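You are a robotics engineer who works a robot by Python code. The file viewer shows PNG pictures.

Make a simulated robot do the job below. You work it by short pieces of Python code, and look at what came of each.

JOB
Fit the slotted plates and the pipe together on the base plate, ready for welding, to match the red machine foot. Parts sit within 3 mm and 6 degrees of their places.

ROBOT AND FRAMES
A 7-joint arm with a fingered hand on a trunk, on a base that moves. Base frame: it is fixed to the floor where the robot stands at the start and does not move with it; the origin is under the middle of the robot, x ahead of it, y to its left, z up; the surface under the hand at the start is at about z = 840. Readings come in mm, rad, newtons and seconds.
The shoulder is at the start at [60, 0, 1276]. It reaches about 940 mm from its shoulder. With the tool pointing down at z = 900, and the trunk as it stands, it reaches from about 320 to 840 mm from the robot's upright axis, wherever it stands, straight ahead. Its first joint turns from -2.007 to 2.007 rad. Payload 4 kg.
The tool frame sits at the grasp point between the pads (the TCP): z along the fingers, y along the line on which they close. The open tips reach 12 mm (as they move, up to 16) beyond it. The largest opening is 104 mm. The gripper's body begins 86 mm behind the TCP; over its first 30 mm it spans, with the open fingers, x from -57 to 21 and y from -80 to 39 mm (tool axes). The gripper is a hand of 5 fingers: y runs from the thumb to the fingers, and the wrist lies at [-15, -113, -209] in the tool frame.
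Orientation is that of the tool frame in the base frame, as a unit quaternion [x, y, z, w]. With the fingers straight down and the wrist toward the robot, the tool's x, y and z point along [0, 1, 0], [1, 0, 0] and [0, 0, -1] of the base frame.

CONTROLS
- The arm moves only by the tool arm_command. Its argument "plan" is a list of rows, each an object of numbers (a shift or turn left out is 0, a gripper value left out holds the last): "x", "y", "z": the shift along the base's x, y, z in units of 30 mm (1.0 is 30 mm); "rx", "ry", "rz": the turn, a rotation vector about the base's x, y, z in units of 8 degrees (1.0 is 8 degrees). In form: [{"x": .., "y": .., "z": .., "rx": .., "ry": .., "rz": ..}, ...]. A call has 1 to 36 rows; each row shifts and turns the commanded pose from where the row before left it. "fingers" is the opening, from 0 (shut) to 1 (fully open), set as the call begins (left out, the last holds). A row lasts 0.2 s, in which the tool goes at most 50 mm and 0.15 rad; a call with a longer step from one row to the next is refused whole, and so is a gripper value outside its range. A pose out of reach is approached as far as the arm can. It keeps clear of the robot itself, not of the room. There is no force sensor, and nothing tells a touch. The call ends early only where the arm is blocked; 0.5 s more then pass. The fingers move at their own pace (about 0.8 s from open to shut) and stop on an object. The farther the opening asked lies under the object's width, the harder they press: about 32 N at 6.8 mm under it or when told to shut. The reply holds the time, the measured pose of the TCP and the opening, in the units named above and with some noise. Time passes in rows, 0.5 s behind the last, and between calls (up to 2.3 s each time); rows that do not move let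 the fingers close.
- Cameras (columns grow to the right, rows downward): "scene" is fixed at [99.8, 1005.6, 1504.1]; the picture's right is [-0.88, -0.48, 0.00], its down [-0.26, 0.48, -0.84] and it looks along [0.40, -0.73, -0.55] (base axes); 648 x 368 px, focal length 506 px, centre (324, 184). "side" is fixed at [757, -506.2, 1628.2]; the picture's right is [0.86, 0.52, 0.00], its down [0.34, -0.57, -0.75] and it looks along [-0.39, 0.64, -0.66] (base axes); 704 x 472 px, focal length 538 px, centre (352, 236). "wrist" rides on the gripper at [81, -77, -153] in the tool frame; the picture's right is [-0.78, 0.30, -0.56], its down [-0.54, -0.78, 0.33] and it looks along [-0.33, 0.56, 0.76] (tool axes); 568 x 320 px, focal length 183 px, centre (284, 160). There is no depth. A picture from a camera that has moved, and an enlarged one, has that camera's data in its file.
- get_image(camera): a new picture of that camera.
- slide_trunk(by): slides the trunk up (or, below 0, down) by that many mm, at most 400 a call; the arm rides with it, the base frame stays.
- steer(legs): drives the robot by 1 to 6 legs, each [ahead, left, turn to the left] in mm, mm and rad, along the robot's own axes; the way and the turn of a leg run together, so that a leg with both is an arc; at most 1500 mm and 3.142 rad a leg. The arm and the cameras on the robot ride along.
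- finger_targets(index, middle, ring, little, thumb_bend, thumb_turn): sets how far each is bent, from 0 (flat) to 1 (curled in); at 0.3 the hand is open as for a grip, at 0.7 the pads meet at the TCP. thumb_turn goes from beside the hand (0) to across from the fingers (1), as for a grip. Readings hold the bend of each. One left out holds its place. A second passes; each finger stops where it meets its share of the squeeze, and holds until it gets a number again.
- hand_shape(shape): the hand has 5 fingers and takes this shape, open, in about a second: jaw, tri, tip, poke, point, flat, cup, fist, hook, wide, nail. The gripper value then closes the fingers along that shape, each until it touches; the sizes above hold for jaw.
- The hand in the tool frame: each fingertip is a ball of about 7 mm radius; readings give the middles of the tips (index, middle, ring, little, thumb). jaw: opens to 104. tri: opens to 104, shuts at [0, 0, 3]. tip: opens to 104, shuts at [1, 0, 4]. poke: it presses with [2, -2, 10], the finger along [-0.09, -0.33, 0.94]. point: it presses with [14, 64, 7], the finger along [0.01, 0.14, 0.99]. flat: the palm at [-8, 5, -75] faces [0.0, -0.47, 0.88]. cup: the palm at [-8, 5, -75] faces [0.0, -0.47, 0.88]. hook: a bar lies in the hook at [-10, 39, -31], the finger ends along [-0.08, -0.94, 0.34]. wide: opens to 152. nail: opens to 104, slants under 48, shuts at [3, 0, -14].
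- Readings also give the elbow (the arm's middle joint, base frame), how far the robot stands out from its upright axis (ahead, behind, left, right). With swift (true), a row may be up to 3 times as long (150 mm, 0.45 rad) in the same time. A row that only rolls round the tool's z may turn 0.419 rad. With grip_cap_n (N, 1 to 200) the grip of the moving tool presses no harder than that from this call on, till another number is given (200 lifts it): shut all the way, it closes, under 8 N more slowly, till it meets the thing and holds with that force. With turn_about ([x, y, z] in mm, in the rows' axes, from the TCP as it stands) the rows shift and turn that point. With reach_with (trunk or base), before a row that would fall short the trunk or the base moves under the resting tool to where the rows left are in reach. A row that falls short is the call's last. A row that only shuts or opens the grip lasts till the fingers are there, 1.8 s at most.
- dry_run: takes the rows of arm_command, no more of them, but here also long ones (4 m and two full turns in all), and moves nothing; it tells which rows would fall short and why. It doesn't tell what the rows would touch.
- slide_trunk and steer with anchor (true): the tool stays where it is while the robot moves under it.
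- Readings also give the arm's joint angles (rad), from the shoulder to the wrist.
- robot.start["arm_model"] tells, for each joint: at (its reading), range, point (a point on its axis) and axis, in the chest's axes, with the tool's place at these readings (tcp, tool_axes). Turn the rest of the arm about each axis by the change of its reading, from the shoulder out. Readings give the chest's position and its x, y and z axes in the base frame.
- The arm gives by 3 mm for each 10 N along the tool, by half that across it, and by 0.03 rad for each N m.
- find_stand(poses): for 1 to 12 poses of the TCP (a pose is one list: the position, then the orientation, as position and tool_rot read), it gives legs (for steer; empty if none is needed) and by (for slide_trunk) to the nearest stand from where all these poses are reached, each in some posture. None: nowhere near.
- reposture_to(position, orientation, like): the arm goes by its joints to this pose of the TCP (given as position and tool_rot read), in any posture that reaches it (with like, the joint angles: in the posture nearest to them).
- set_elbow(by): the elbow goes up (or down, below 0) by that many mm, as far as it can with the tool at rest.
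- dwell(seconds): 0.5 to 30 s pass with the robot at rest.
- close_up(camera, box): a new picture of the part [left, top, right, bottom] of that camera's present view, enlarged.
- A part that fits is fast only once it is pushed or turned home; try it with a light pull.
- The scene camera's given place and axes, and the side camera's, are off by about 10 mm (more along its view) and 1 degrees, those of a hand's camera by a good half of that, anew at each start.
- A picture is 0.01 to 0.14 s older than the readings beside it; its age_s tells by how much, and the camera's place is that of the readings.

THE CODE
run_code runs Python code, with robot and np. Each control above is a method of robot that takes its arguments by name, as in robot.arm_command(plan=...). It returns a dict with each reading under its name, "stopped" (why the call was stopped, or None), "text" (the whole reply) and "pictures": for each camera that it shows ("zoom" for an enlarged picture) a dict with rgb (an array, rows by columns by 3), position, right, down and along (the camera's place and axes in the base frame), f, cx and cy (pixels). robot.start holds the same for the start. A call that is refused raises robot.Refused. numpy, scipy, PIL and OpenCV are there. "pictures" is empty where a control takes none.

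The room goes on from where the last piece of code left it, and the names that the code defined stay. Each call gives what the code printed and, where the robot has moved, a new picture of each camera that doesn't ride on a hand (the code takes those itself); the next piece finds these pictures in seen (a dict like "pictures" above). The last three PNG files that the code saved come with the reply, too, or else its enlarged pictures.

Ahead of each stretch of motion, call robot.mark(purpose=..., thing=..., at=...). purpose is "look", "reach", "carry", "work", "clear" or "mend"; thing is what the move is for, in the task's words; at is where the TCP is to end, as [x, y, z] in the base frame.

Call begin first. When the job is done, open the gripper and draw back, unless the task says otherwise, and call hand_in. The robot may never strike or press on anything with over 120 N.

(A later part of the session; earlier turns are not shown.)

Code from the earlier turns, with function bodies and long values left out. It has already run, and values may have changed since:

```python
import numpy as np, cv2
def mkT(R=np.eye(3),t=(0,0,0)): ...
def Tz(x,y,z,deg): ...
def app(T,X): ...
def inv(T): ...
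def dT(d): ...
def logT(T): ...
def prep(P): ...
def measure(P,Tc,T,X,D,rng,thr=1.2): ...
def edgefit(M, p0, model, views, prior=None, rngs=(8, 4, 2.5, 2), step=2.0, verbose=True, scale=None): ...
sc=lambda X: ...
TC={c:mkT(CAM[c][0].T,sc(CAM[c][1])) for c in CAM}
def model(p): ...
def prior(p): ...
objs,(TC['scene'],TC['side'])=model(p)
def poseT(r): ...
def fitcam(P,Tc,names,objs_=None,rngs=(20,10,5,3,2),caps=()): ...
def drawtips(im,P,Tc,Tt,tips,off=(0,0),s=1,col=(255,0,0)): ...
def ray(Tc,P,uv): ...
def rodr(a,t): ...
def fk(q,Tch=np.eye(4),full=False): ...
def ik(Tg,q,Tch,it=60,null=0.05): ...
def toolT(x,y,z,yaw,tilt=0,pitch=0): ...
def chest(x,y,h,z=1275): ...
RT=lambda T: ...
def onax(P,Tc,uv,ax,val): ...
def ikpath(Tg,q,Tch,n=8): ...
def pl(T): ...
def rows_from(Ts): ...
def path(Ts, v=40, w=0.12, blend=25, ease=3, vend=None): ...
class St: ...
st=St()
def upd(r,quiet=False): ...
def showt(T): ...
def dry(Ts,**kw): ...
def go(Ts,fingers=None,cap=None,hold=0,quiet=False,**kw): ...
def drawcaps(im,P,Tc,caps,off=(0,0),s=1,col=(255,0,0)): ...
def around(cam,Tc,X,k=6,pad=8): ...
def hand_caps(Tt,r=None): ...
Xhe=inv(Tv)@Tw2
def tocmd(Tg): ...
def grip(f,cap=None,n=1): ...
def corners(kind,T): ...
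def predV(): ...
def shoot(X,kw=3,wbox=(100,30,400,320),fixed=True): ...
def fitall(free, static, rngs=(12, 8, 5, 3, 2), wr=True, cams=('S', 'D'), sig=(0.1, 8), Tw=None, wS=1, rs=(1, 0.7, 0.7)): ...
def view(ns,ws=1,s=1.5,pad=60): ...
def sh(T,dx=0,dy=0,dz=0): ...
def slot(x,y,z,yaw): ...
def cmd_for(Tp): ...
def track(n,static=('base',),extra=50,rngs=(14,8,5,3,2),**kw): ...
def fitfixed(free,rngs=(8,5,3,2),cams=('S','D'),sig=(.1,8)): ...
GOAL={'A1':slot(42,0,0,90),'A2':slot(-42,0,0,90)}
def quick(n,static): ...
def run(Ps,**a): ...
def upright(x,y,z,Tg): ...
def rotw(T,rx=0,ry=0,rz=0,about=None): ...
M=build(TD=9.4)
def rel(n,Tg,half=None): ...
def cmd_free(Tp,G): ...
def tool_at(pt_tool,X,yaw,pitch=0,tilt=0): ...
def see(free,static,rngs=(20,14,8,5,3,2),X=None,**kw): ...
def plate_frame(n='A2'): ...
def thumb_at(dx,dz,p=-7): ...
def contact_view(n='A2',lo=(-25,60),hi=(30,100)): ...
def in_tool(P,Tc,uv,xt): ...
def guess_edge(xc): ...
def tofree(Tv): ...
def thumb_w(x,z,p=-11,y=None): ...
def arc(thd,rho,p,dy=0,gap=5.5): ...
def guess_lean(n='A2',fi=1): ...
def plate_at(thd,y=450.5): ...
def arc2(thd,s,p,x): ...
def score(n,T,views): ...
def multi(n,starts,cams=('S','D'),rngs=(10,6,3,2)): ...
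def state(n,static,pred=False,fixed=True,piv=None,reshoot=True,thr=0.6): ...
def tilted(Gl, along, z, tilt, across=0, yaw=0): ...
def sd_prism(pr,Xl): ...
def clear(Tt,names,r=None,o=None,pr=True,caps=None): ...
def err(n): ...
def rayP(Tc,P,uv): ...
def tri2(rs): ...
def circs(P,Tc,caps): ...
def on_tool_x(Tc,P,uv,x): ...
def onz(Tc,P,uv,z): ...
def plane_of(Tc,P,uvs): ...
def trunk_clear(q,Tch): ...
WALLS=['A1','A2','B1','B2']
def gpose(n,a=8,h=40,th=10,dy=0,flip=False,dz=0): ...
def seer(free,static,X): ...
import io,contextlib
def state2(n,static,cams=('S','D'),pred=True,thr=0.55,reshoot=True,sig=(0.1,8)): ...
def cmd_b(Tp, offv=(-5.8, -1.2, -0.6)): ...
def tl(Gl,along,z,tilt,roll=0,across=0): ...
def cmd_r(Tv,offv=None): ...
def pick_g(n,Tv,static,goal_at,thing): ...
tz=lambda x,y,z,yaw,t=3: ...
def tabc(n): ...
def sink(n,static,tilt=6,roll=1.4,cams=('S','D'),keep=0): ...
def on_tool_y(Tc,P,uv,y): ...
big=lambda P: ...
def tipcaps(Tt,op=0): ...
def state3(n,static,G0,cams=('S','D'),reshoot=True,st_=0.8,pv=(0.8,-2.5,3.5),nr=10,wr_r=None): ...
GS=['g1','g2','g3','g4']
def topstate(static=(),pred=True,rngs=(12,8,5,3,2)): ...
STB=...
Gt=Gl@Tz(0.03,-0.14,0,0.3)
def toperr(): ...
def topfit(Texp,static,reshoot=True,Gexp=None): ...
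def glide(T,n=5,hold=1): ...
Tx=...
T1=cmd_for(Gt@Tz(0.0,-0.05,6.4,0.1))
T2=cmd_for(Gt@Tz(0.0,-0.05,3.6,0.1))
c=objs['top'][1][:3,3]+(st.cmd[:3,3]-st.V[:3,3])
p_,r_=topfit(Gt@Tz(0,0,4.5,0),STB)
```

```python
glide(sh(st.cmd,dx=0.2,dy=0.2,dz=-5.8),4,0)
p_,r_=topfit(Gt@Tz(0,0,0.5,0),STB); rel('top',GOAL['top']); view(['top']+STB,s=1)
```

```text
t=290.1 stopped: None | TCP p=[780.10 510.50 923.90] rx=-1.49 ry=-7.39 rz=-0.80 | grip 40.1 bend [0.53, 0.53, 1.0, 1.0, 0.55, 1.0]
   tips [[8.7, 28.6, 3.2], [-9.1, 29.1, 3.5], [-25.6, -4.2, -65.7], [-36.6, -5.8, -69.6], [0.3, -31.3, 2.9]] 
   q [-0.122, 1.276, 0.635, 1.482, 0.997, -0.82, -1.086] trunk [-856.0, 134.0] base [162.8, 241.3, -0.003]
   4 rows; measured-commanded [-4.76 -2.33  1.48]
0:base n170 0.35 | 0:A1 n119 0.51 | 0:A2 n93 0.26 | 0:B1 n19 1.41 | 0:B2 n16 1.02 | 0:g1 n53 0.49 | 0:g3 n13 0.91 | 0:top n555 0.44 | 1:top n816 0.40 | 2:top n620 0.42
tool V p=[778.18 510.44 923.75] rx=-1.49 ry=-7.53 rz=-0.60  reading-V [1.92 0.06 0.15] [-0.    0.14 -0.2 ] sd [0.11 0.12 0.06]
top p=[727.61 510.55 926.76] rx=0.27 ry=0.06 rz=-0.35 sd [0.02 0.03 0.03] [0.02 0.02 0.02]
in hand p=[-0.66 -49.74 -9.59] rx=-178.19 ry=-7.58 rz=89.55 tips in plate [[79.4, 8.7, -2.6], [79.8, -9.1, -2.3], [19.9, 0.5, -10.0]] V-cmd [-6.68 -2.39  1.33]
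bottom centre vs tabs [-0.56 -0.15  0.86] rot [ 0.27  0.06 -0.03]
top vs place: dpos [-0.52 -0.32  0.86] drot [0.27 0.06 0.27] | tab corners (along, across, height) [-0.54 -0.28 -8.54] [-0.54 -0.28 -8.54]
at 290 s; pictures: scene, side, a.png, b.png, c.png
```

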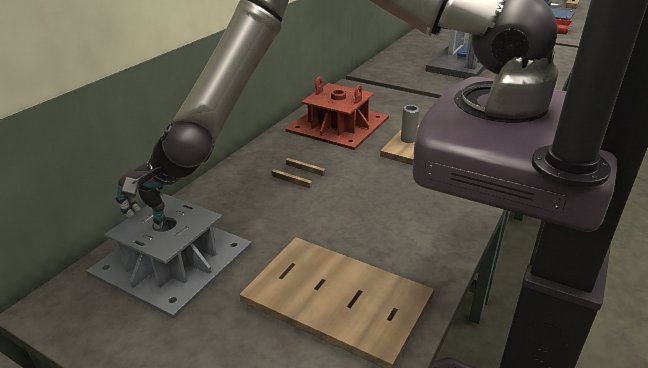

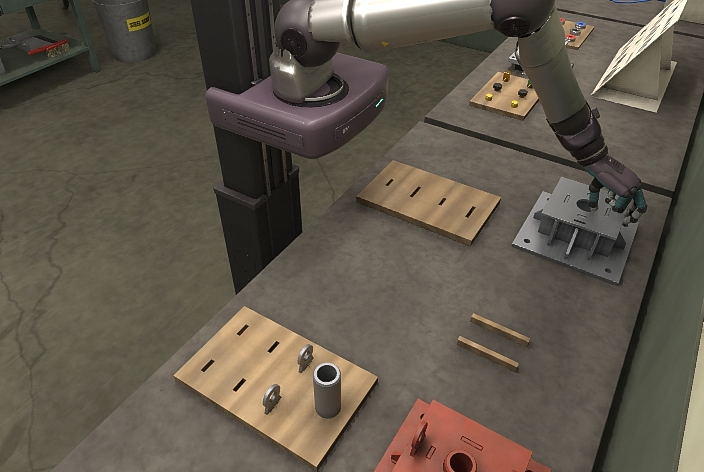

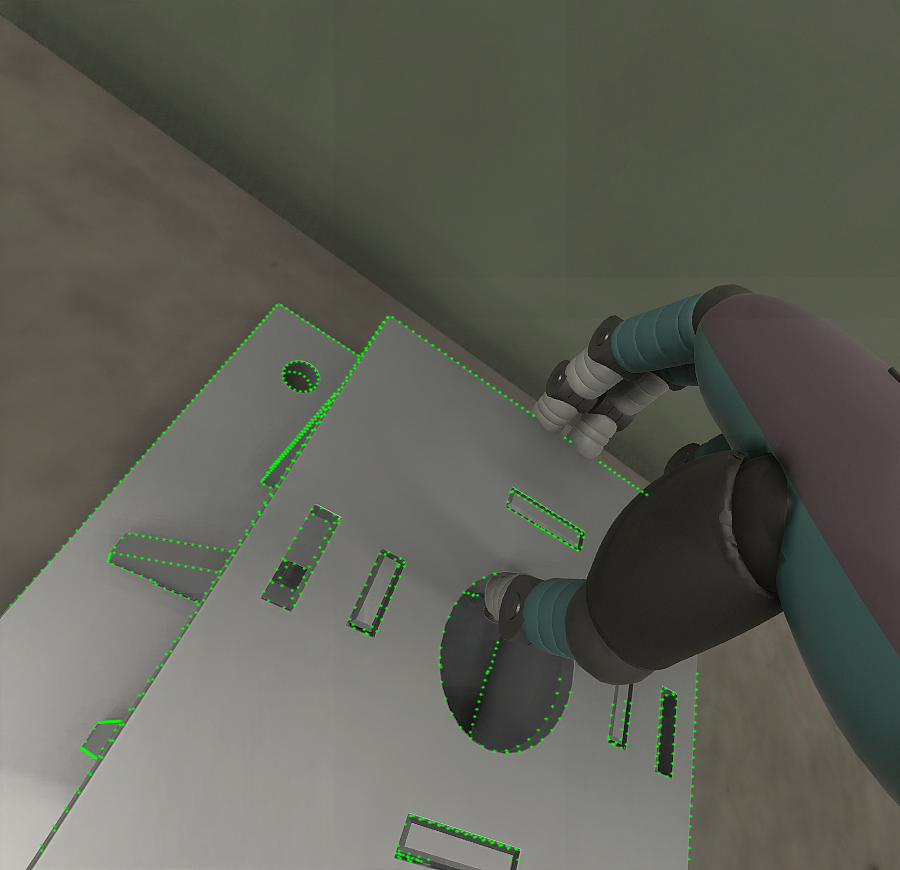

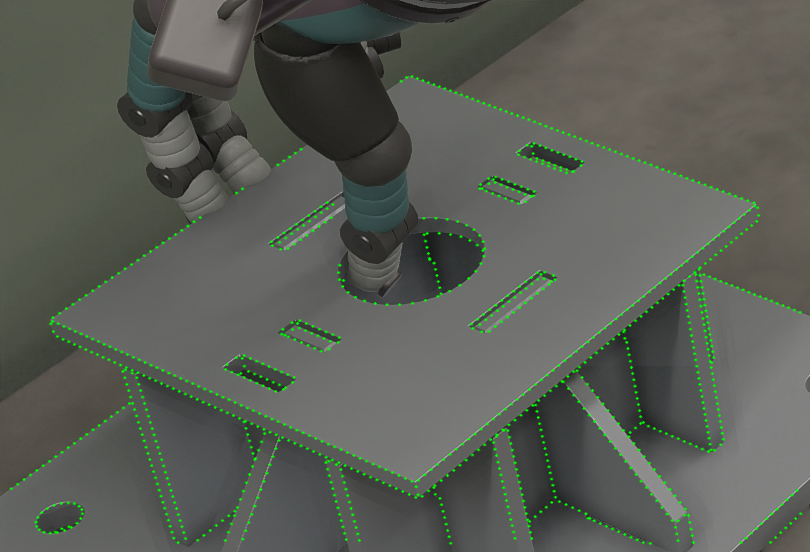

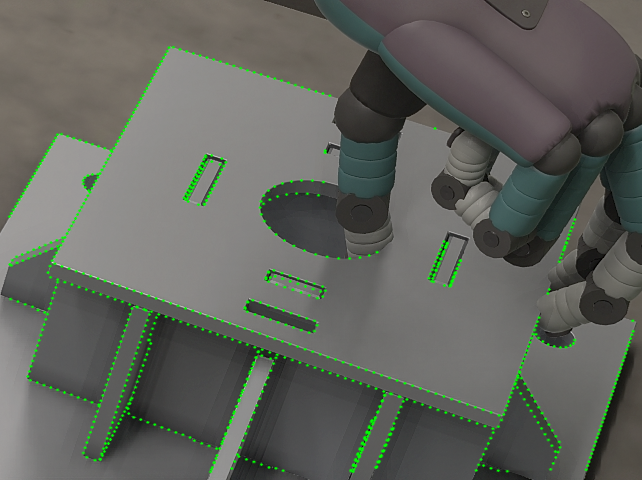

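```python
robot.mark(purpose='clear',thing='top plate',at=[780,505,968])
grip(0.64)
go([sh(st.cmd,dx=-3,dz=44)],v=22,ease=2)
objs['top']=('top',Gt@Tz(-0.5,-0.15,0.4,0)); shoot(corners(*objs['top'])); fitall(['top'],STB,rngs=(16,10,6,3,2)); rel('top',GOAL['top']); print('V-cmd',st.V[:3,3]-st.cmd[:3,3])
TOPOFF=st.V[:3,3]-st.cmd[:3,3]
Pp=objs['P'][1]; print([(np.round(np.hypot(*p.polys[0].T).mean(),2),[np.round(np.hypot(*q.T).mean(),2) for q in p.polys[1:]],p.w0,p.w1) for p in M['P']])
gP=tool_at([0,0.5,3.5],app(Pp,[0,0,82]),0)
hv=cmd_r(sh(gP,dz=20),offv=(-6,-5,-1))
W=[sh(hv,dx=70,dy=150,dz=45),sh(hv,dz=25),hv]; kw=dict(v=45,w=.14,blend=25)
o=dry(W,**kw)
if 'every row is in reach' in o['text']:
    robot.mark(purpose='reach',thing='pipe',at=[499,-131,944])
    go(W,fingers=0.6,cap=18,**kw)
    see([],['r','P','l1','l2','rbase'],X=np.vstack([corners(*objs['P']),gP[:3,3]+[0,0,60]])); print('V-cmd',st.V[:3,3]-st.cmd[:3,3])
    view(['r','P','l1','l2'],s=1.5)
```

```text
t=291.5 stopped: None | TCP p=[780.40 510.00 921.90] rx=-1.49 ry=-7.39 rz=-0.80 | grip 67.0 bend [0.44, 0.44, 0.96, 0.98, 0.44, 0.99]
   tips [[9.4, 40.6, 4.0], [-8.4, 39.6, 4.5], [-25.4, -6.3, -57.2], [-37.1, -8.2, -63.9], [0.3, -41.2, 3.4]] 
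   q [-0.122, 1.279, 0.634, 1.478, 0.997, -0.819, -1.086] trunk [-856.0, 134.0] base [162.8, 241.3, -0.003]
t=292.8 stopped: None | TCP p=[776.10 510.30 966.30] rx=-1.49 ry=-7.39 rz=-0.80 | grip 66.8 bend [0.44, 0.44, 0.95, 0.96, 0.44, 0.99]
   tips [[9.4, 40.6, 4.0], [-8.4, 39.6, 4.5], [-24.6, -7.0, -55.7], [-36.0, -9.0, -62.1], [0.3, -41.2, 3.4]] 
   q [-0.094, 1.182, 0.675, 1.541, 1.073, -0.834, -1.147] trunk [-856.0, 134.0] base [162.8, 241.3, -0.003]
   4 rows; measured-commanded [-5.76 -2.53 -0.12] [-0.05  0.14 -0.24]
0:base n205 0.27 | 0:A1 n136 0.65 | 0:A2 n142 0.68 | 0:B1 n36 0.65 | 0:B2 n26 1.28 | 0:g1 n51 0.74 | 0:top n620 0.26 | 1:top n885 0.40 | 2:top n749 0.40
tool V p=[774.11 510.03 965.10] rx=-1.50 ry=-7.60 rz=-0.59  reading-V [1.99 0.27 1.2 ] [ 0.01  0.21 -0.2 ] sd [0.13 0.13 0.08]
top p=[727.79 510.54 926.14] rx=0.01 ry=-0.06 rz=-0.36 sd [0.02 0.03 0.03] [0.02 0.02 0.02]
top vs place: dpos [-0.35 -0.33  0.24] drot [ 0.01 -0.06  0.26] | tab corners (along, across, height) [-0.34 -0.33 -9.16] [-0.34 -0.33 -9.16]
V-cmd [-7.75 -2.8  -1.32]
[(np.float64(21.0), [], 0, 90), (np.float64(19.0), [np.float64(15.0)], 90.01, 92), (np.float64(19.0), [], -7.9, -0.01)]
19 rows: every row is in reach
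fingertips at the last pose, as now bent (base frame): [[534.0, -124.0, 960.0], [534.0, -141.0, 960.0], [488.0, -158.0, 1019.0], [486.0, -169.0, 1026.0], [452.0, -133.0, 961.0]]
t=297.7 stopped: None | TCP p=[494.20 -133.00 964.70] rx=0.16 ry=0.16 rz=0.00 | grip 61.8 bend [0.46, 0.46, 0.95, 0.96, 0.46, 1.0]
   tips [[8.4, 38.0, 4.0], [-8.3, 38.6, 3.8], [-24.6, -7.0, -55.7], [-36.0, -7.5, -61.0], [-0.1, -38.0, 2.1]] 
   q [1.787, 1.124, 0.787, 1.81, -0.234, 0.25, -1.194] trunk [-856.0, 134.0] base [162.8, 241.3, -0.003]
   19 rows; measured-commanded [-4.64 -2.84  0.3 ] [ 0.1   0.09 -0.03]
0:r n220 0.19 | 0:P n399 0.23 | 0:l1 n68 0.51 | 0:l2 n87 0.32 | 0:rbase n1241 0.27
tool V p=[492.86 -135.92 964.60] rx=0.32 ry=0.23 rz=-0.19  reading-V [1.34 2.92 0.1 ] [-0.16 -0.07  0.19] sd [0.09 0.08 0.05]
V-cmd [-5.98 -5.76  0.2 ]
at 298 s; pictures: scene, side, a.png, b.png, c.png
```

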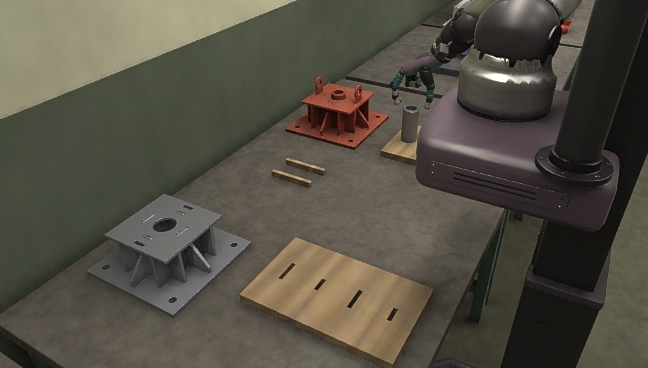

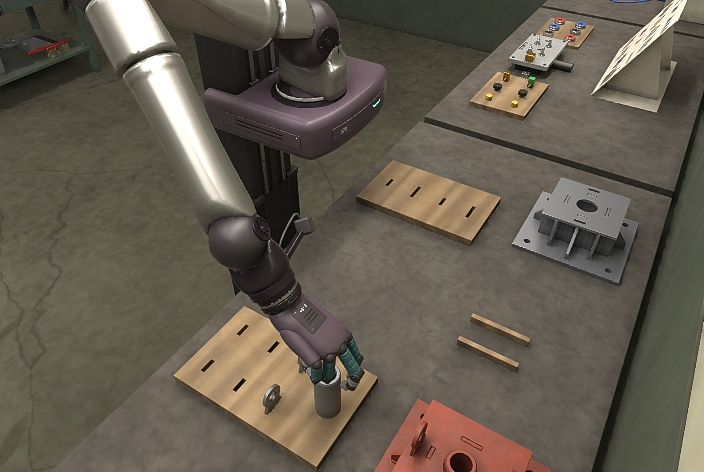

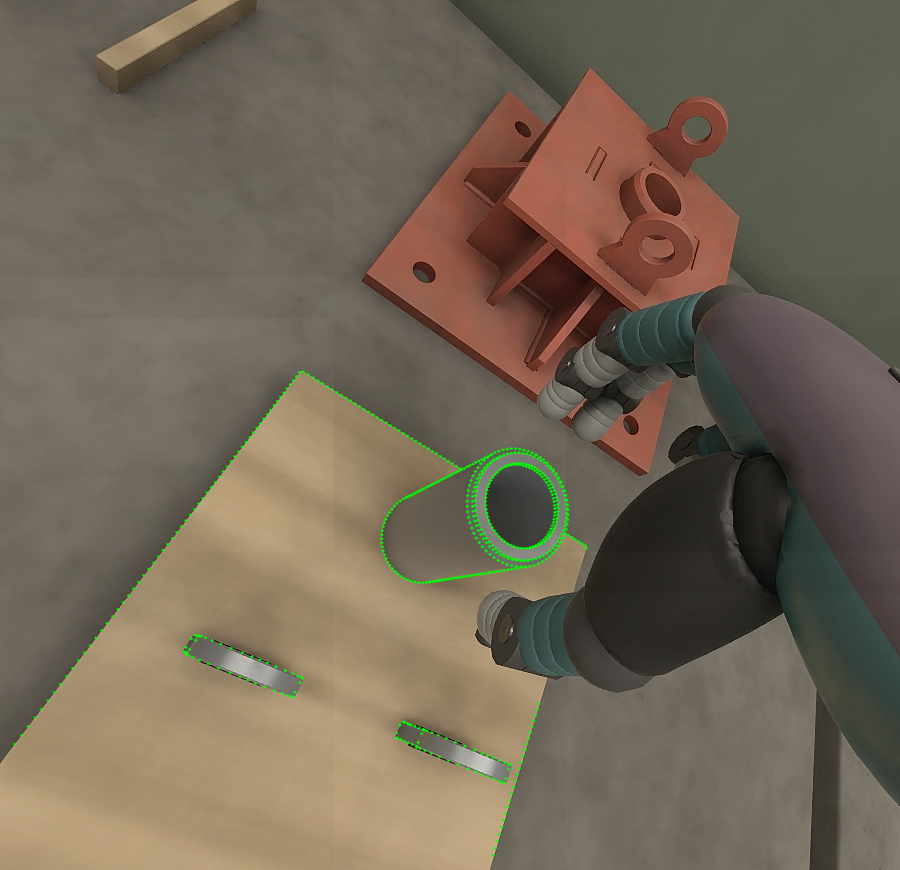

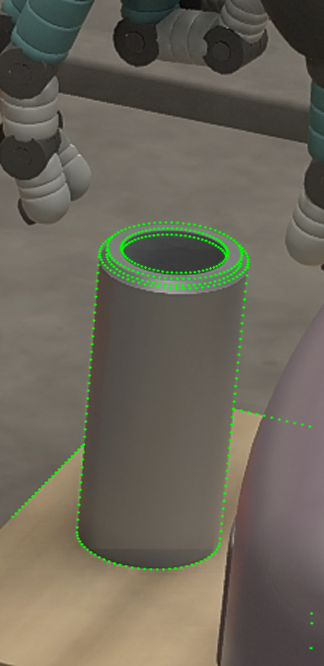

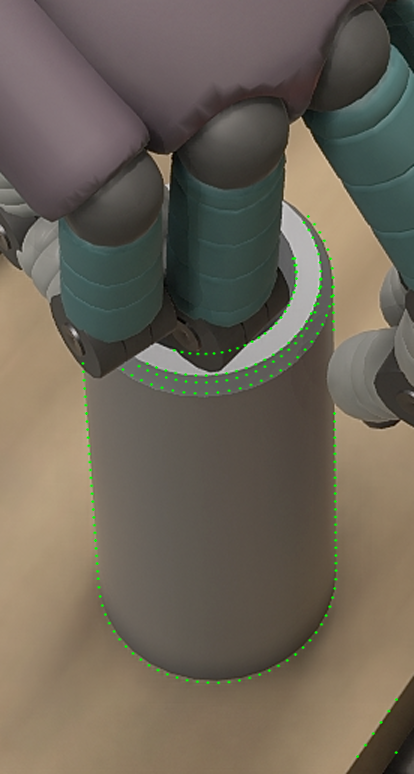

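```python
go([tocmd(gP)],v=12,ease=2,fingers=0.54)
grip(0.25,cap=18)
def pipefit(static,Texp=None,cams=('S','D'),rngs=(12,8,5,3,2),Vexp=None):
    objs['P']=('P',predV()@st.G if Texp is None else Texp)
    shoot(np.vstack([corners(*objs['P']),predV()[:3,3]+[0,0,40]]))
    if Vexp is None:
        with contextlib.redirect_stdout(io.StringIO()): fitall([],list(static),rngs=(16,10,6,3),cams=())
        Vexp=st.V
        if Texp is None: objs['P']=('P',st.V@st.G)
    fitall(['P'],list(static),rngs=rngs,cams=cams,Tw=Vexp@Xhe)
    T=objs['P'][1]; z=T[:3,2]; x=st.V[:3,1]-z*(st.V[:3,1]@z); x/=np.linalg.norm(x); T=mkT(np.c_[x,np.cross(z,x),z],T[:3,3]); objs['P']=('P',T)
    st.G=inv(st.V)@T
    print('axis lean (deg, to +x,+y)',np.degrees(z[:2]),'top in tool',app(st.G,[0,0,92]),'tips in pipe',np.round(app(inv(st.G),np.array(st.r['fingertips']))[[0,1,4]],1).tolist(),'V-cmd',st.V[:3,3]-st.cmd[:3,3])
RKP=['r','l1','l2','rbase']
pipefit(RKP,Texp=objs['P'][1])
robot.mark(purpose='carry',thing='pipe',at=[734,513,938])
go([sh(st.cmd,dz=22)],v=6,ease=2)
pipefit(RKP); view(['P','r'],s=2)
```

```text
t=298.8 stopped: None | TCP p=[494.10 -133.40 942.30] rx=-0.24 ry=-0.08 rz=0.41 | grip 56.2 bend [0.48, 0.48, 0.95, 0.96, 0.49, 1.0]
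   tips [[9.3, 34.3, 4.0], [-8.7, 35.2, 4.2], [-24.6, -7.0, -55.7], [-37.8, -7.2, -60.8], [-0.3, -35.8, 2.9]] 
   q [1.78, 1.18, 0.768, 1.792, -0.257, 0.22, -1.22] trunk [-856.0, 134.0] base [162.8, 241.3, -0.003]
   4 rows; measured-commanded [-4.72 -4.   -0.89] [0.01 0.08 0.19]
t=300.2 stopped: None | TCP p=[494.20 -133.10 942.00] rx=-0.24 ry=-0.08 rz=0.41 | grip 33.7 bend [0.57, 0.57, 1.0, 1.0, 0.56, 1.0]
   tips [[8.5, 23.6, 4.4], [-8.0, 24.0, 2.3], [-24.8, -7.6, -62.2], [-35.1, -7.3, -67.9], [0.1, -25.2, 2.9]] 
   q [1.78, 1.182, 0.768, 1.794, -0.257, 0.216, -1.218] trunk [-856.0, 134.0] base [162.8, 241.3, -0.003]
0:r n210 0.11 | 0:l1 n67 0.40 | 0:l2 n86 0.34 | 0:rbase n1238 0.32 | 0:P n284 0.21 | 1:P n257 0.15 | 2:P n81 0.18
tool V p=[493.05 -134.70 941.74] rx=-0.17 ry=-0.11 rz=0.27  reading-V [1.15 1.6  0.26] [-0.07  0.02  0.14] sd [0.14 0.1  0.05]
P p=[493.22 -134.75 857.30] rx=0.09 ry=0.03 rz=2.36 sd [0.11 0.07 1.22] [0.12 0.18 0.05]
axis lean (deg, to +x,+y) [ 0.03 -0.09] top in tool [-0.22  0.23 -7.55] tips in pipe [[23.4, 8.7, 80.1], [23.8, -7.8, 82.2], [-25.4, 0.3, 81.5]] V-cmd [-5.77 -5.3  -1.45]
t=302.0 stopped: None | TCP p=[493.20 -131.80 965.50] rx=-0.24 ry=-0.08 rz=0.41 | grip 33.6 bend [0.57, 0.57, 1.0, 1.0, 0.56, 1.0]
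   tips [[8.5, 23.6, 4.4], [-8.0, 24.0, 2.3], [-24.9, -4.1, -66.2], [-37.4, -5.4, -69.7], [0.1, -25.2, 2.9]] 
   q [1.796, 1.124, 0.792, 1.815, -0.241, 0.246, -1.201] trunk [-856.0, 134.0] base [162.8, 241.3, -0.003]
   6 rows; measured-commanded [-5.62 -2.4   0.31] [0.01 0.08 0.19]
0:r n221 0.06 | 0:l1 n69 0.42 | 0:l2 n86 0.35 | 0:rbase n1255 0.26 | 0:P n337 0.22 | 1:P n320 0.30 | 2:P n154 0.31
tool V p=[492.56 -134.58 964.41] rx=-0.20 ry=-0.07 rz=0.28  reading-V [0.64 2.78 1.09] [-0.04 -0.01  0.12] sd [0.12 0.09 0.05]
P p=[492.67 -134.80 879.73] rx=0.04 ry=0.03 rz=2.10 sd [0.04 0.03 0.53] [0.04 0.04 0.03]
axis lean (deg, to +x,+y) [ 0.03 -0.03] top in tool [-0.29  0.18 -7.33] tips in pipe [[23.4, 8.7, 80.3], [23.8, -7.7, 82.5], [-25.4, 0.4, 81.7]] V-cmd [-6.26 -5.19 -0.79]
at 302 s; pictures: scene, side, a.png, b.png, c.png
```

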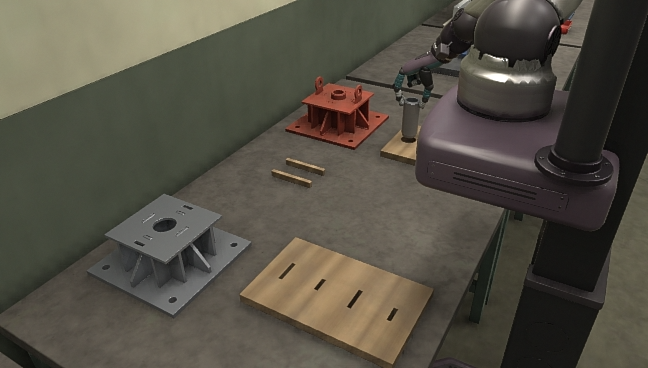

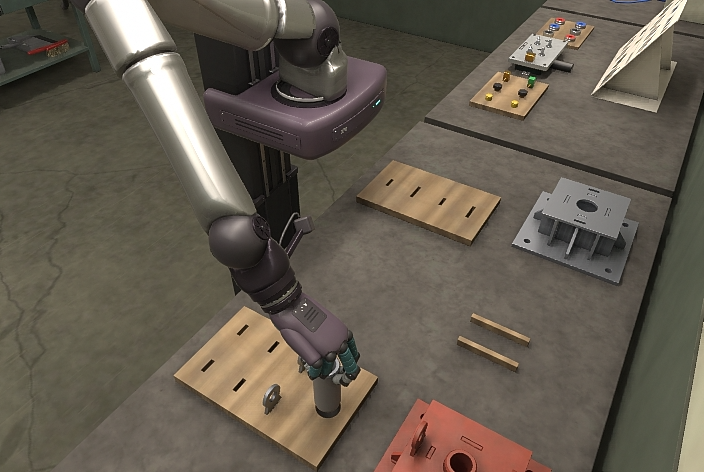

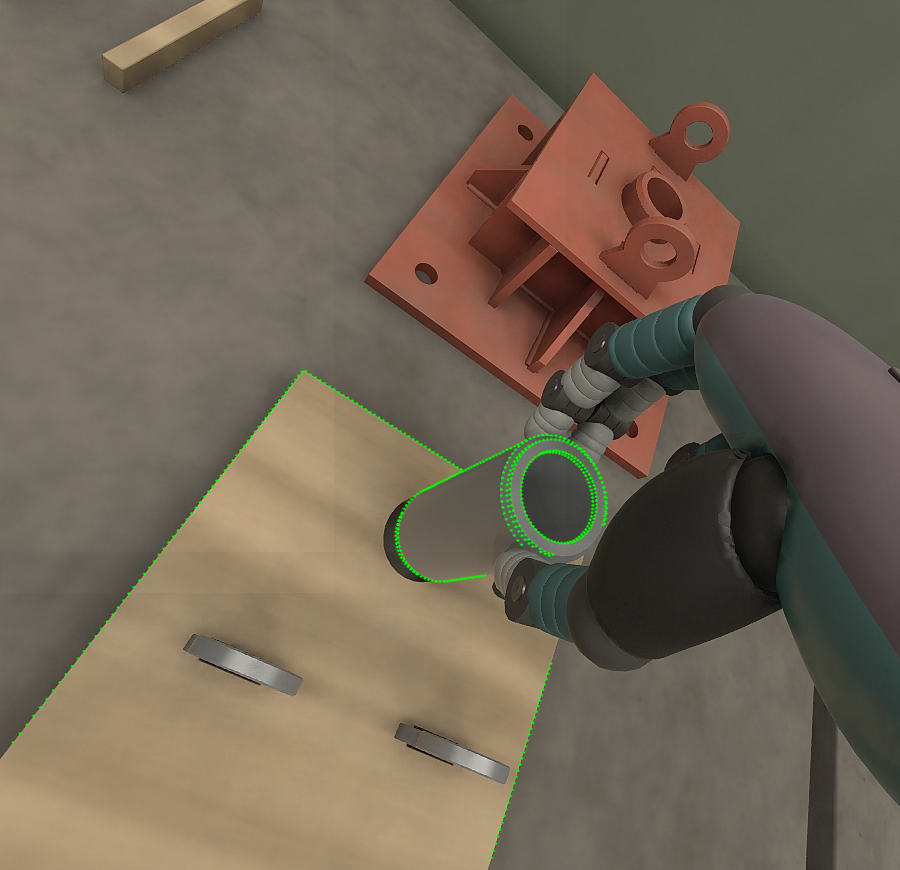

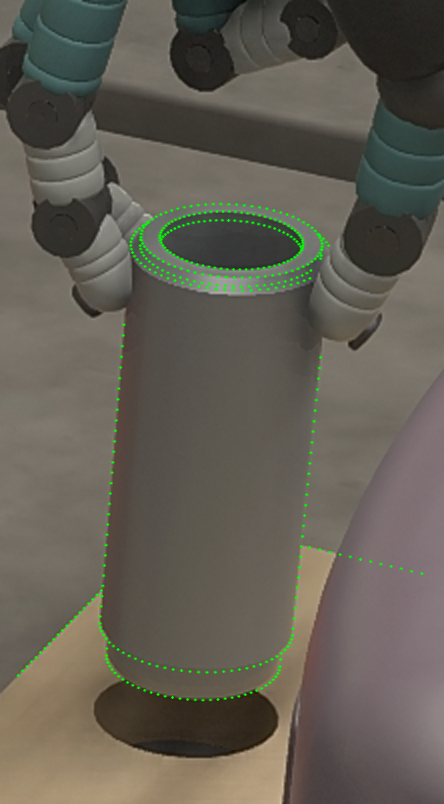

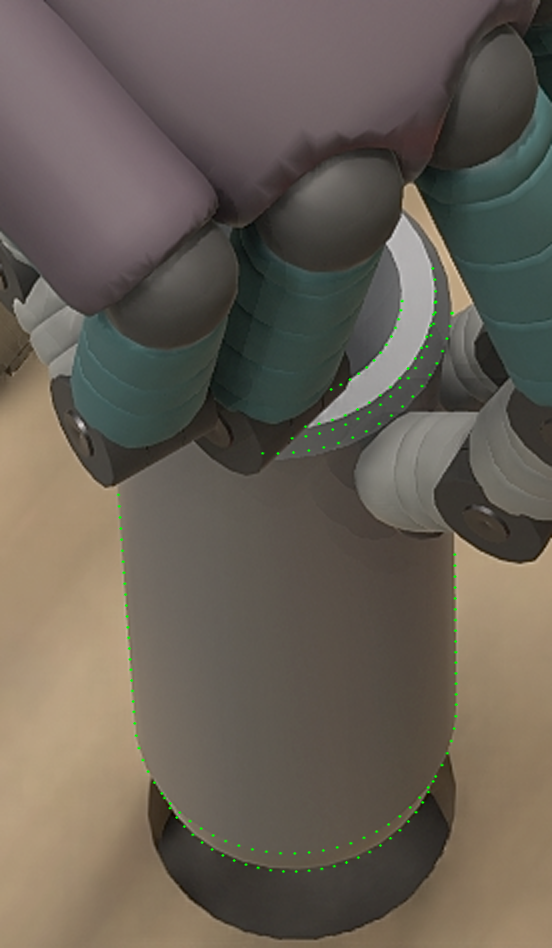

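```python
GOAL['P']=slot(0,0,0,0); Bc=objs['base'][1][:3,3]; Hc=objs['top'][1][:3,3]
def pipeT(x,y,z,lx=0,ly=0):
    T=objs['P'][1]; z_=np.array([np.radians(lx),np.radians(ly),1.]); z_/=np.linalg.norm(z_); x_=T[:3,0]-z_*(T[:3,0]@z_); x_/=np.linalg.norm(x_); return mkT(np.c_[x_,np.cross(z_,x_),z_],(x,y,z))
offb=(-6.6,-2.2,-1.0)
W=[cmd_for(pipeT(497,-128,900)),cmd_b(pipeT(600,150,945),offb),cmd_b(pipeT(708,410,957),offb),cmd_b(pipeT(Hc[0],Hc[1],955),offb),cmd_b(pipeT(Hc[0],Hc[1],941),offb)]
kw=dict(v=27,w=.03,ease=5,blend=20)
o=dry(W,**kw)
if 'every row is in reach' in o['text']:
    go(W,**kw)
    STT=['base','top']+WALLS+GS
    pipefit(STT); print('vs hole',objs['P'][1][:3,3]-Hc); view(['P']+STT,s=1.5)
```

```text
31 rows: every row is in reach
fingertips at the last pose, as now bent (base frame): [[754.0, 520.0, 1022.0], [754.0, 503.0, 1023.0], [726.0, 486.0, 1092.0], [725.0, 474.0, 1096.0], [705.0, 511.0, 1023.0]]
t=309.4 stopped: None | TCP p=[729.50 511.00 1026.30] rx=-0.32 ry=0.00 rz=0.40 | grip 33.4 bend [0.58, 0.57, 1.0, 1.0, 0.57, 1.0]
   tips [[9.4, 24.1, 4.2], [-8.0, 24.0, 2.3], [-24.9, -4.1, -66.2], [-37.4, -5.4, -69.7], [0.1, -25.2, 2.9]] 
   q [-0.222, 0.887, 0.476, 1.672, 1.508, -0.609, -1.299] trunk [-856.0, 134.0] base [162.8, 241.3, -0.003]
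   31 rows; measured-commanded [-4.72 -2.   -0.37] [-0.04  0.2   0.19]
0:base n453 0.10 | 0:top n702 0.53 | 0:A1 n119 0.45 | 0:A2 n135 0.85 | 0:B2 n27 1.44 | 0:g1 n69 0.24 | 0:g3 n59 0.18 | 0:P n326 0.19 | 1:P n236 0.35 | 2:P n236 0.30
tool V p=[727.11 510.70 1025.38] rx=-0.33 ry=-0.04 rz=0.34  reading-V [2.39 0.3  0.92] [0.   0.04 0.06] sd [0.1  0.09 0.11]
P p=[727.55 509.26 940.24] rx=-0.33 ry=-0.15 rz=-4.86 sd [0.03 0.03 0.64] [0.04 0.05 0.02]
axis lean (deg, to +x,+y) [-0.12  0.34] top in tool [-0.92  0.25 -6.85] tips in pipe [[23.8, 10.3, 80.9], [23.7, -7.1, 82.8], [-25.5, 1.0, 82.3]] V-cmd [-7.11 -2.31 -1.29]
vs hole [-0.24 -1.28 14.11]
at 309 s; pictures: scene, side, a.png, b.png, c.png
```

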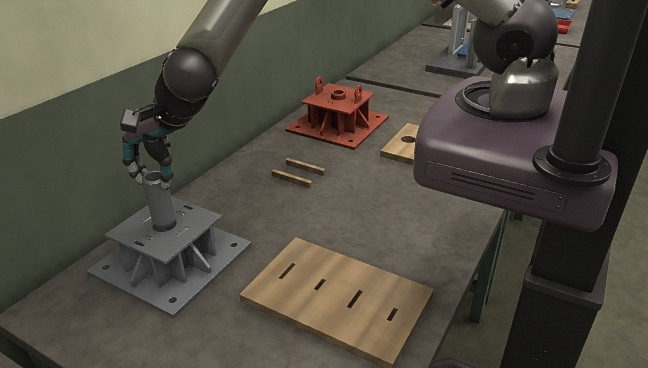

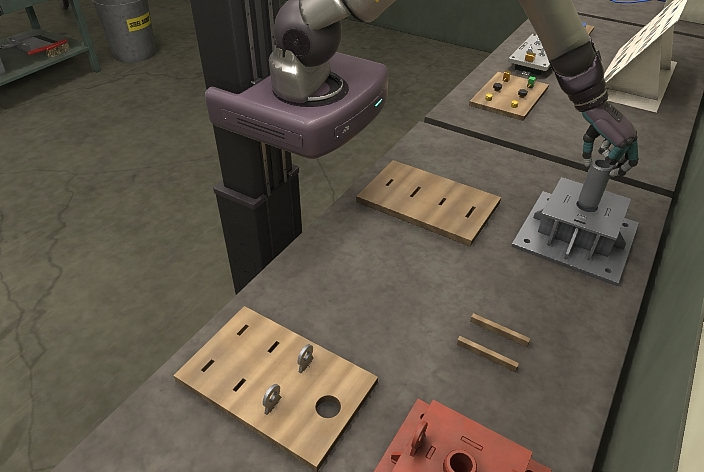

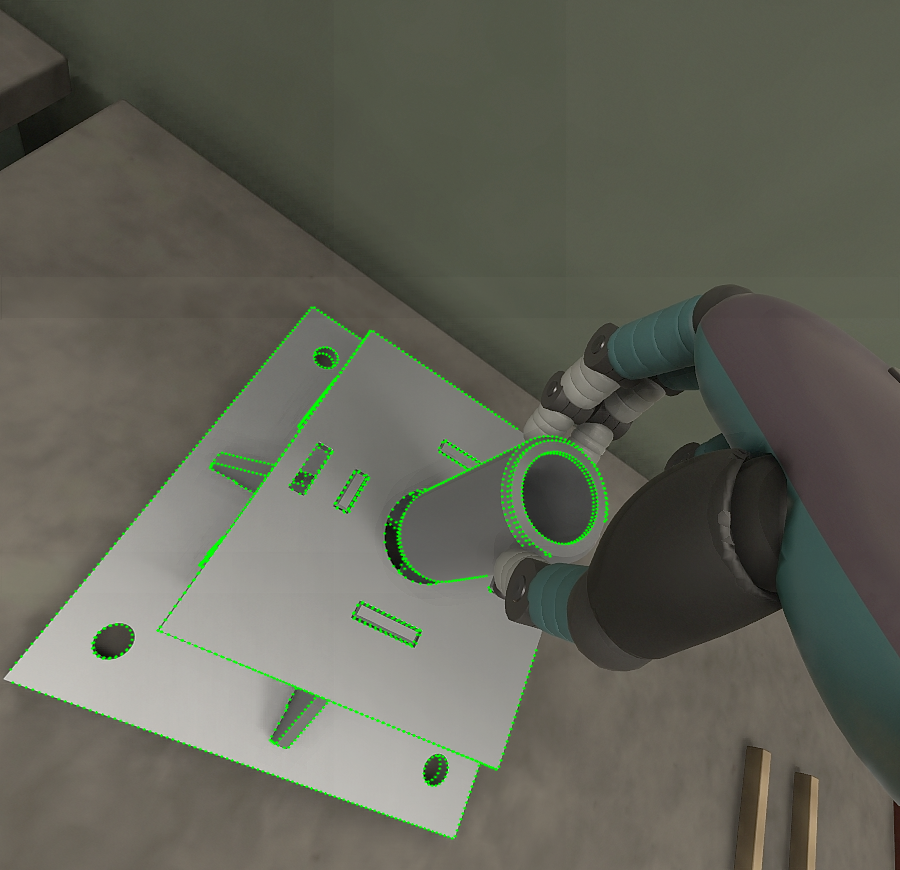

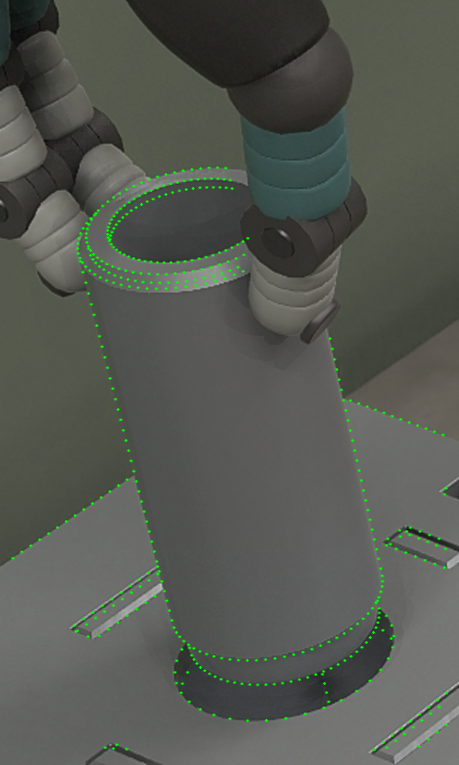

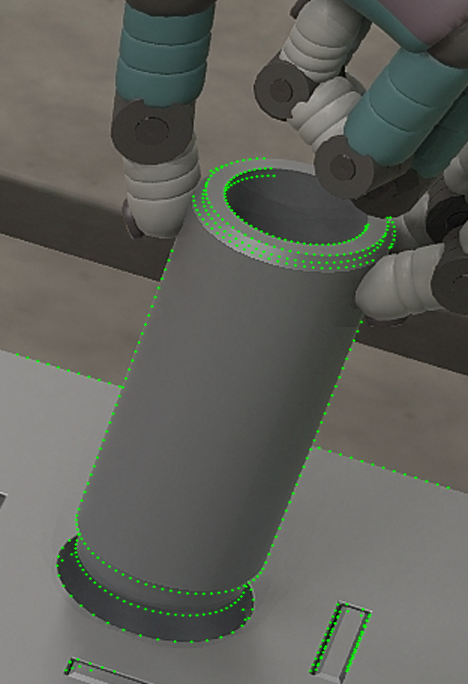

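```python
Tx=pipeT(Hc[0],Hc[1],929.5)
go([cmd_for(pipeT(Hc[0],Hc[1],936)),cmd_for(Tx)],v=4,w=.02,ease=1,blend=1)
pipefit(STT); e=objs['P'][1][:3,3]-Hc; print('vs hole',e)
if np.hypot(*e[:2])<0.8:
    go([cmd_for(pipeT(Hc[0]+.4*e[0],Hc[1]+.4*e[1],927)),cmd_for(pipeT(Hc[0]+.4*e[0],Hc[1]+.4*e[1],917))],v=3.5,w=.02,ease=1,blend=1)
    pipefit(STT); print('vs hole',objs['P'][1][:3,3]-Hc)
view(['P']+STT,s=1.5)
```

```text
t=310.5 stopped: None | TCP p=[730.00 511.10 1015.00] rx=-0.32 ry=0.00 rz=0.49 | grip 33.4 bend [0.58, 0.57, 1.0, 1.0, 0.57, 1.0]
   tips [[9.4, 24.1, 4.2], [-8.0, 24.0, 2.3], [-24.9, -4.1, -66.2], [-37.4, -5.4, -69.7], [0.1, -25.2, 2.9]] 
   q [-0.23, 0.909, 0.466, 1.667, 1.477, -0.606, -1.267] trunk [-856.0, 134.0] base [162.8, 241.3, -0.003]
   4 rows; measured-commanded [-4.63 -2.67 -0.94] [-0.38  0.08  0.27]
0:base n437 0.09 | 0:top n695 0.56 | 0:A1 n117 0.37 | 0:A2 n124 0.62 | 0:B2 n27 1.39 | 0:g1 n70 0.24 | 0:g3 n59 0.14 | 0:P n321 0.24 | 1:P n208 0.22 | 2:P n249 0.19
tool V p=[727.05 510.97 1014.98] rx=-0.34 ry=-0.06 rz=0.38  reading-V [2.95 0.13 0.02] [0.01 0.07 0.11] sd [0.1  0.09 0.1 ]
P p=[727.31 510.79 929.74] rx=0.52 ry=0.04 rz=-2.72 sd [0.04 0.04 2.55] [0.04 0.06 0.02]
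axis lean (deg, to +x,+y) [ 0.02 -0.53] top in tool [-1.06  0.28 -6.75] tips in pipe [[23.8, 10.3, 80.9], [23.7, -7.1, 83.1], [-25.5, 1.0, 82.3]] V-cmd [-7.58 -2.8  -0.96]
vs hole [-0.48  0.25  3.61]
t=311.8 stopped: None | TCP p=[731.10 511.80 1001.90] rx=-0.32 ry=0.00 rz=0.40 | grip 33.7 bend [0.57, 0.57, 1.0, 1.0, 0.56, 1.0]
   tips [[10.4, 24.1, 4.1], [-9.2, 24.4, 3.5], [-24.9, -4.1, -66.2], [-37.4, -5.4, -69.7], [0.1, -25.2, 2.9]] 
   q [-0.241, 0.939, 0.452, 1.656, 1.442, -0.602, -1.23] trunk [-856.0, 134.0] base [162.8, 241.3, -0.003]
   5 rows; measured-commanded [-3.79 -2.6  -1.29] [0.15 0.1  0.19]
0:base n438 0.08 | 0:top n587 0.47 | 0:A1 n117 0.33 | 0:A2 n119 0.75 | 0:B2 n27 1.33 | 0:g1 n70 0.29 | 0:g3 n59 0.13 | 0:P n92 1.55 | 1:P n37 1.23 | 2:P n40 0.98
tool V p=[728.26 511.47 1002.02] rx=-0.32 ry=0.01 rz=0.33  reading-V [ 2.84  0.33 -0.12] [-0.01 -0.01  0.08] sd [0.17 0.15 0.11]
P p=[739.12 499.03 913.29] rx=-2.91 ry=1.07 rz=-21.67 sd [0.23 0.17 0.36] [0.27 0.35 0.09]
axis lean (deg, to +x,+y) [2.07 2.31] top in tool [-8.83 14.13 -3.09] tips in pipe [[10.2, 19.5, 85.8], [10.5, -0.1, 85.8], [-39.1, 9.1, 84.9]] V-cmd [-6.63 -2.92 -1.17]
vs hole [ 11.33 -11.51 -12.84]
at 312 s; pictures: scene, side, a.png, b.png, c.png
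```

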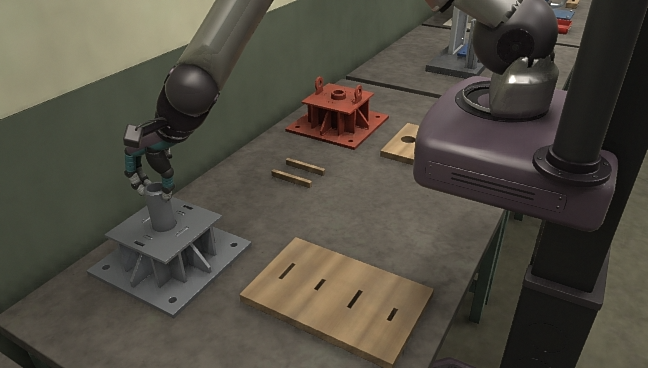

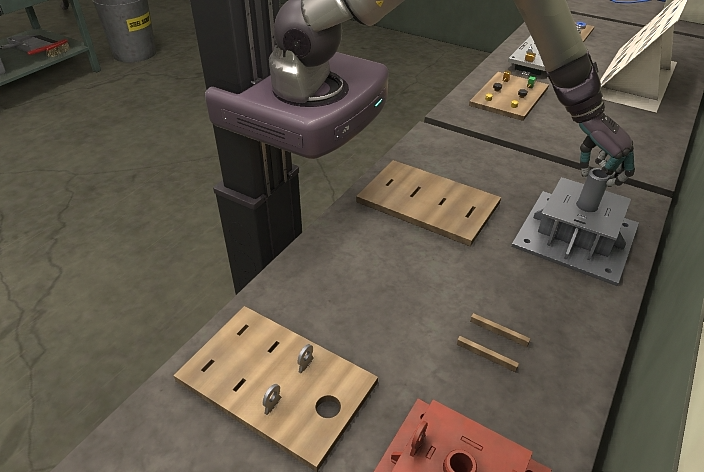

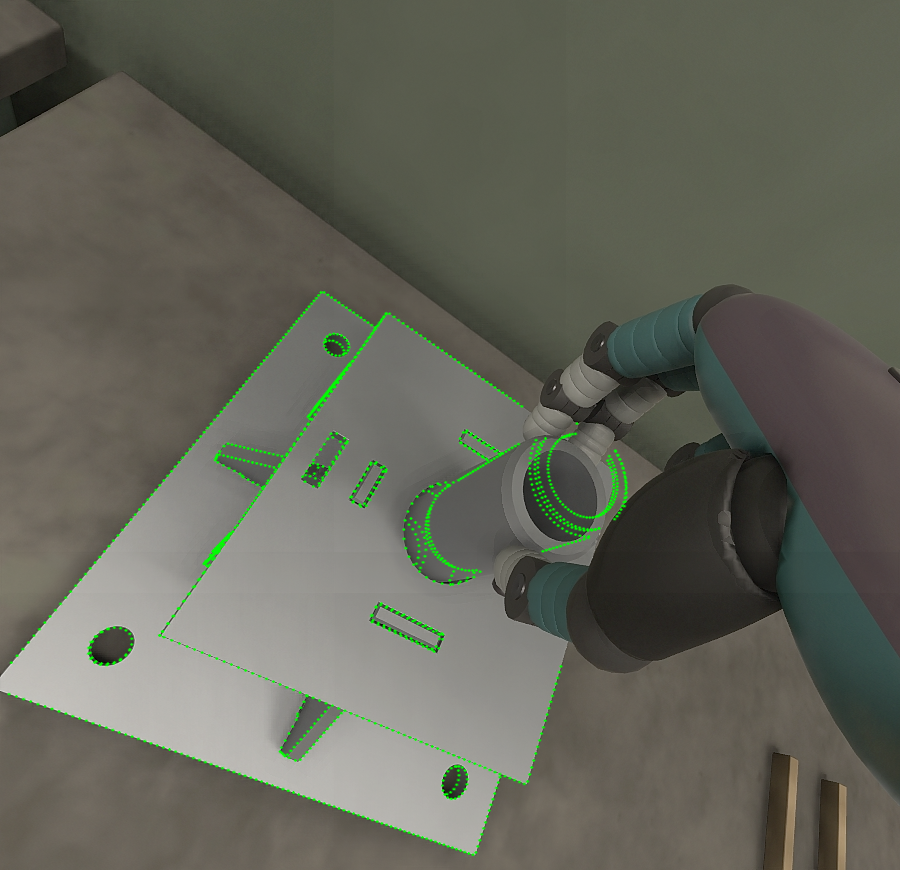

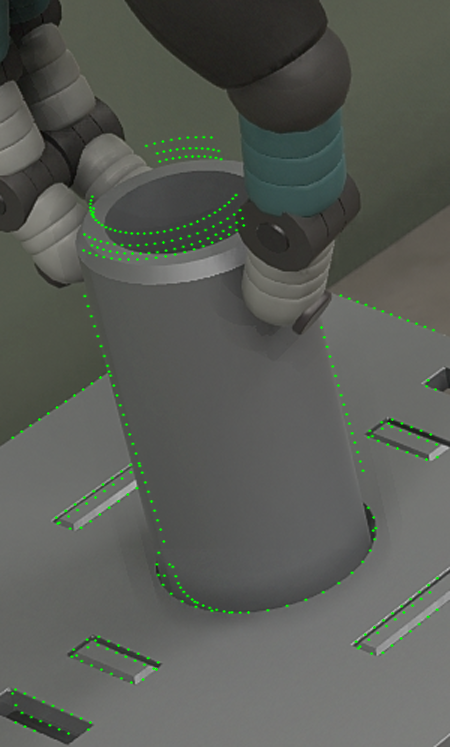

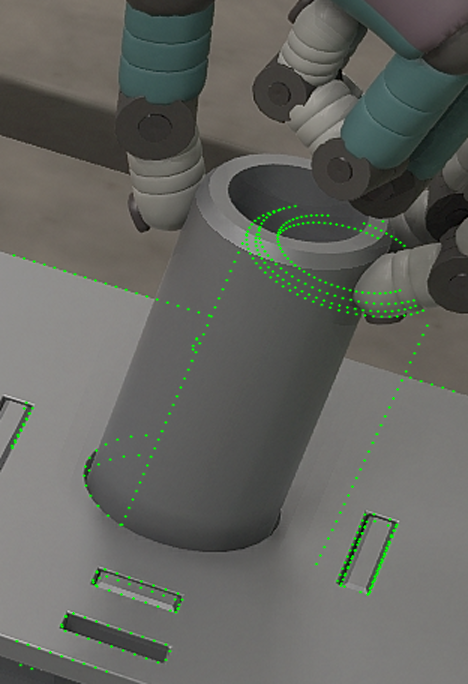

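```python
def pipefit2(static,top_tool=(-1.0,0.3,-6.8),reshoot=True,held=True,T0=None):
    if reshoot:
        c=app(predV(),top_tool) if held else app(T0,[0,0,92])
        shoot(c+np.array([[x,y,z] for x in (-34,34) for y in (-34,34) for z in (min(-20,922-c[2]),25)]))
    oP=objs.pop('P')
    with contextlib.redirect_stdout(io.StringIO()):
        objs['P']=('P',Tz(*(app(predV(),top_tool)-[0,0,92]),0) if held else T0); fitall([],list(static),rngs=(16,10,6,3,2),cams=())
    c=app(st.V,top_tool) if held else app(T0,[0,0,92])
    caps=st.caps; cc=caps+[(st.Tw[:3,3],24)]; V=[(st.W,st.Tw,caps),(st.S,TC['scene'],cc),(st.D,TC['side'],cc)]
    near={k_:objs[k_] for k_ in ['top','base']+WALLS}
    pose=lambda p:mkT(np.eye(3),c)@dT(np.r_[p[0],p[1],0,p[2],p[3],p[4]])@Tz(0,0,-92,0)
    p,C=edgefit(M,np.zeros(5),lambda p:({**near,'P':('P',pose(p))},[v[1] for v in V]),[dict(P=v[0],names=['P'],caps=v[2]) for v in V],lambda p:p/np.r_[.03,.03,2,2,2],rngs=(6,4,3,2,2),step=1.5,verbose=False)
    T=pose(p); objs['P']=('P',T); st.G=inv(st.V)@T; z=T[:3,2]; at=lambda h:(T[:3,3]+z*(h-T[2,3])/z[2])[:2]
    print('score %.2f'%score('P',T,V),'height',round(T[2,3]-Bc[2],2),'lean',np.degrees(z[:2]),'sd',np.degrees(np.sqrt(np.diag(C))[:2]),'| at top hole',at(923)-Hc[:2],'at base hole',at(850)-Bc[:2],'| top in tool',app(st.G,[0,0,92]),'V-cmd',st.V[:3,3]-st.cmd[:3,3])
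    return T[2,3]-Bc[2],at(923)-Hc[:2],at(850)-Bc[:2]
pipefit2(STT,reshoot=False); view(['P']+STT,s=1.5)
```

```text
score 0.62 height 67.18 lean [ 0.65 -0.18] sd [0.06 0.05] | at top hole [0.24 0.51] at base hole [-0.94  0.41] | top in tool [-0.72  0.75 -7.02] V-cmd [-6.65 -2.94 -1.14]
at 312 s; pictures: a.png, b.png, c.png
```

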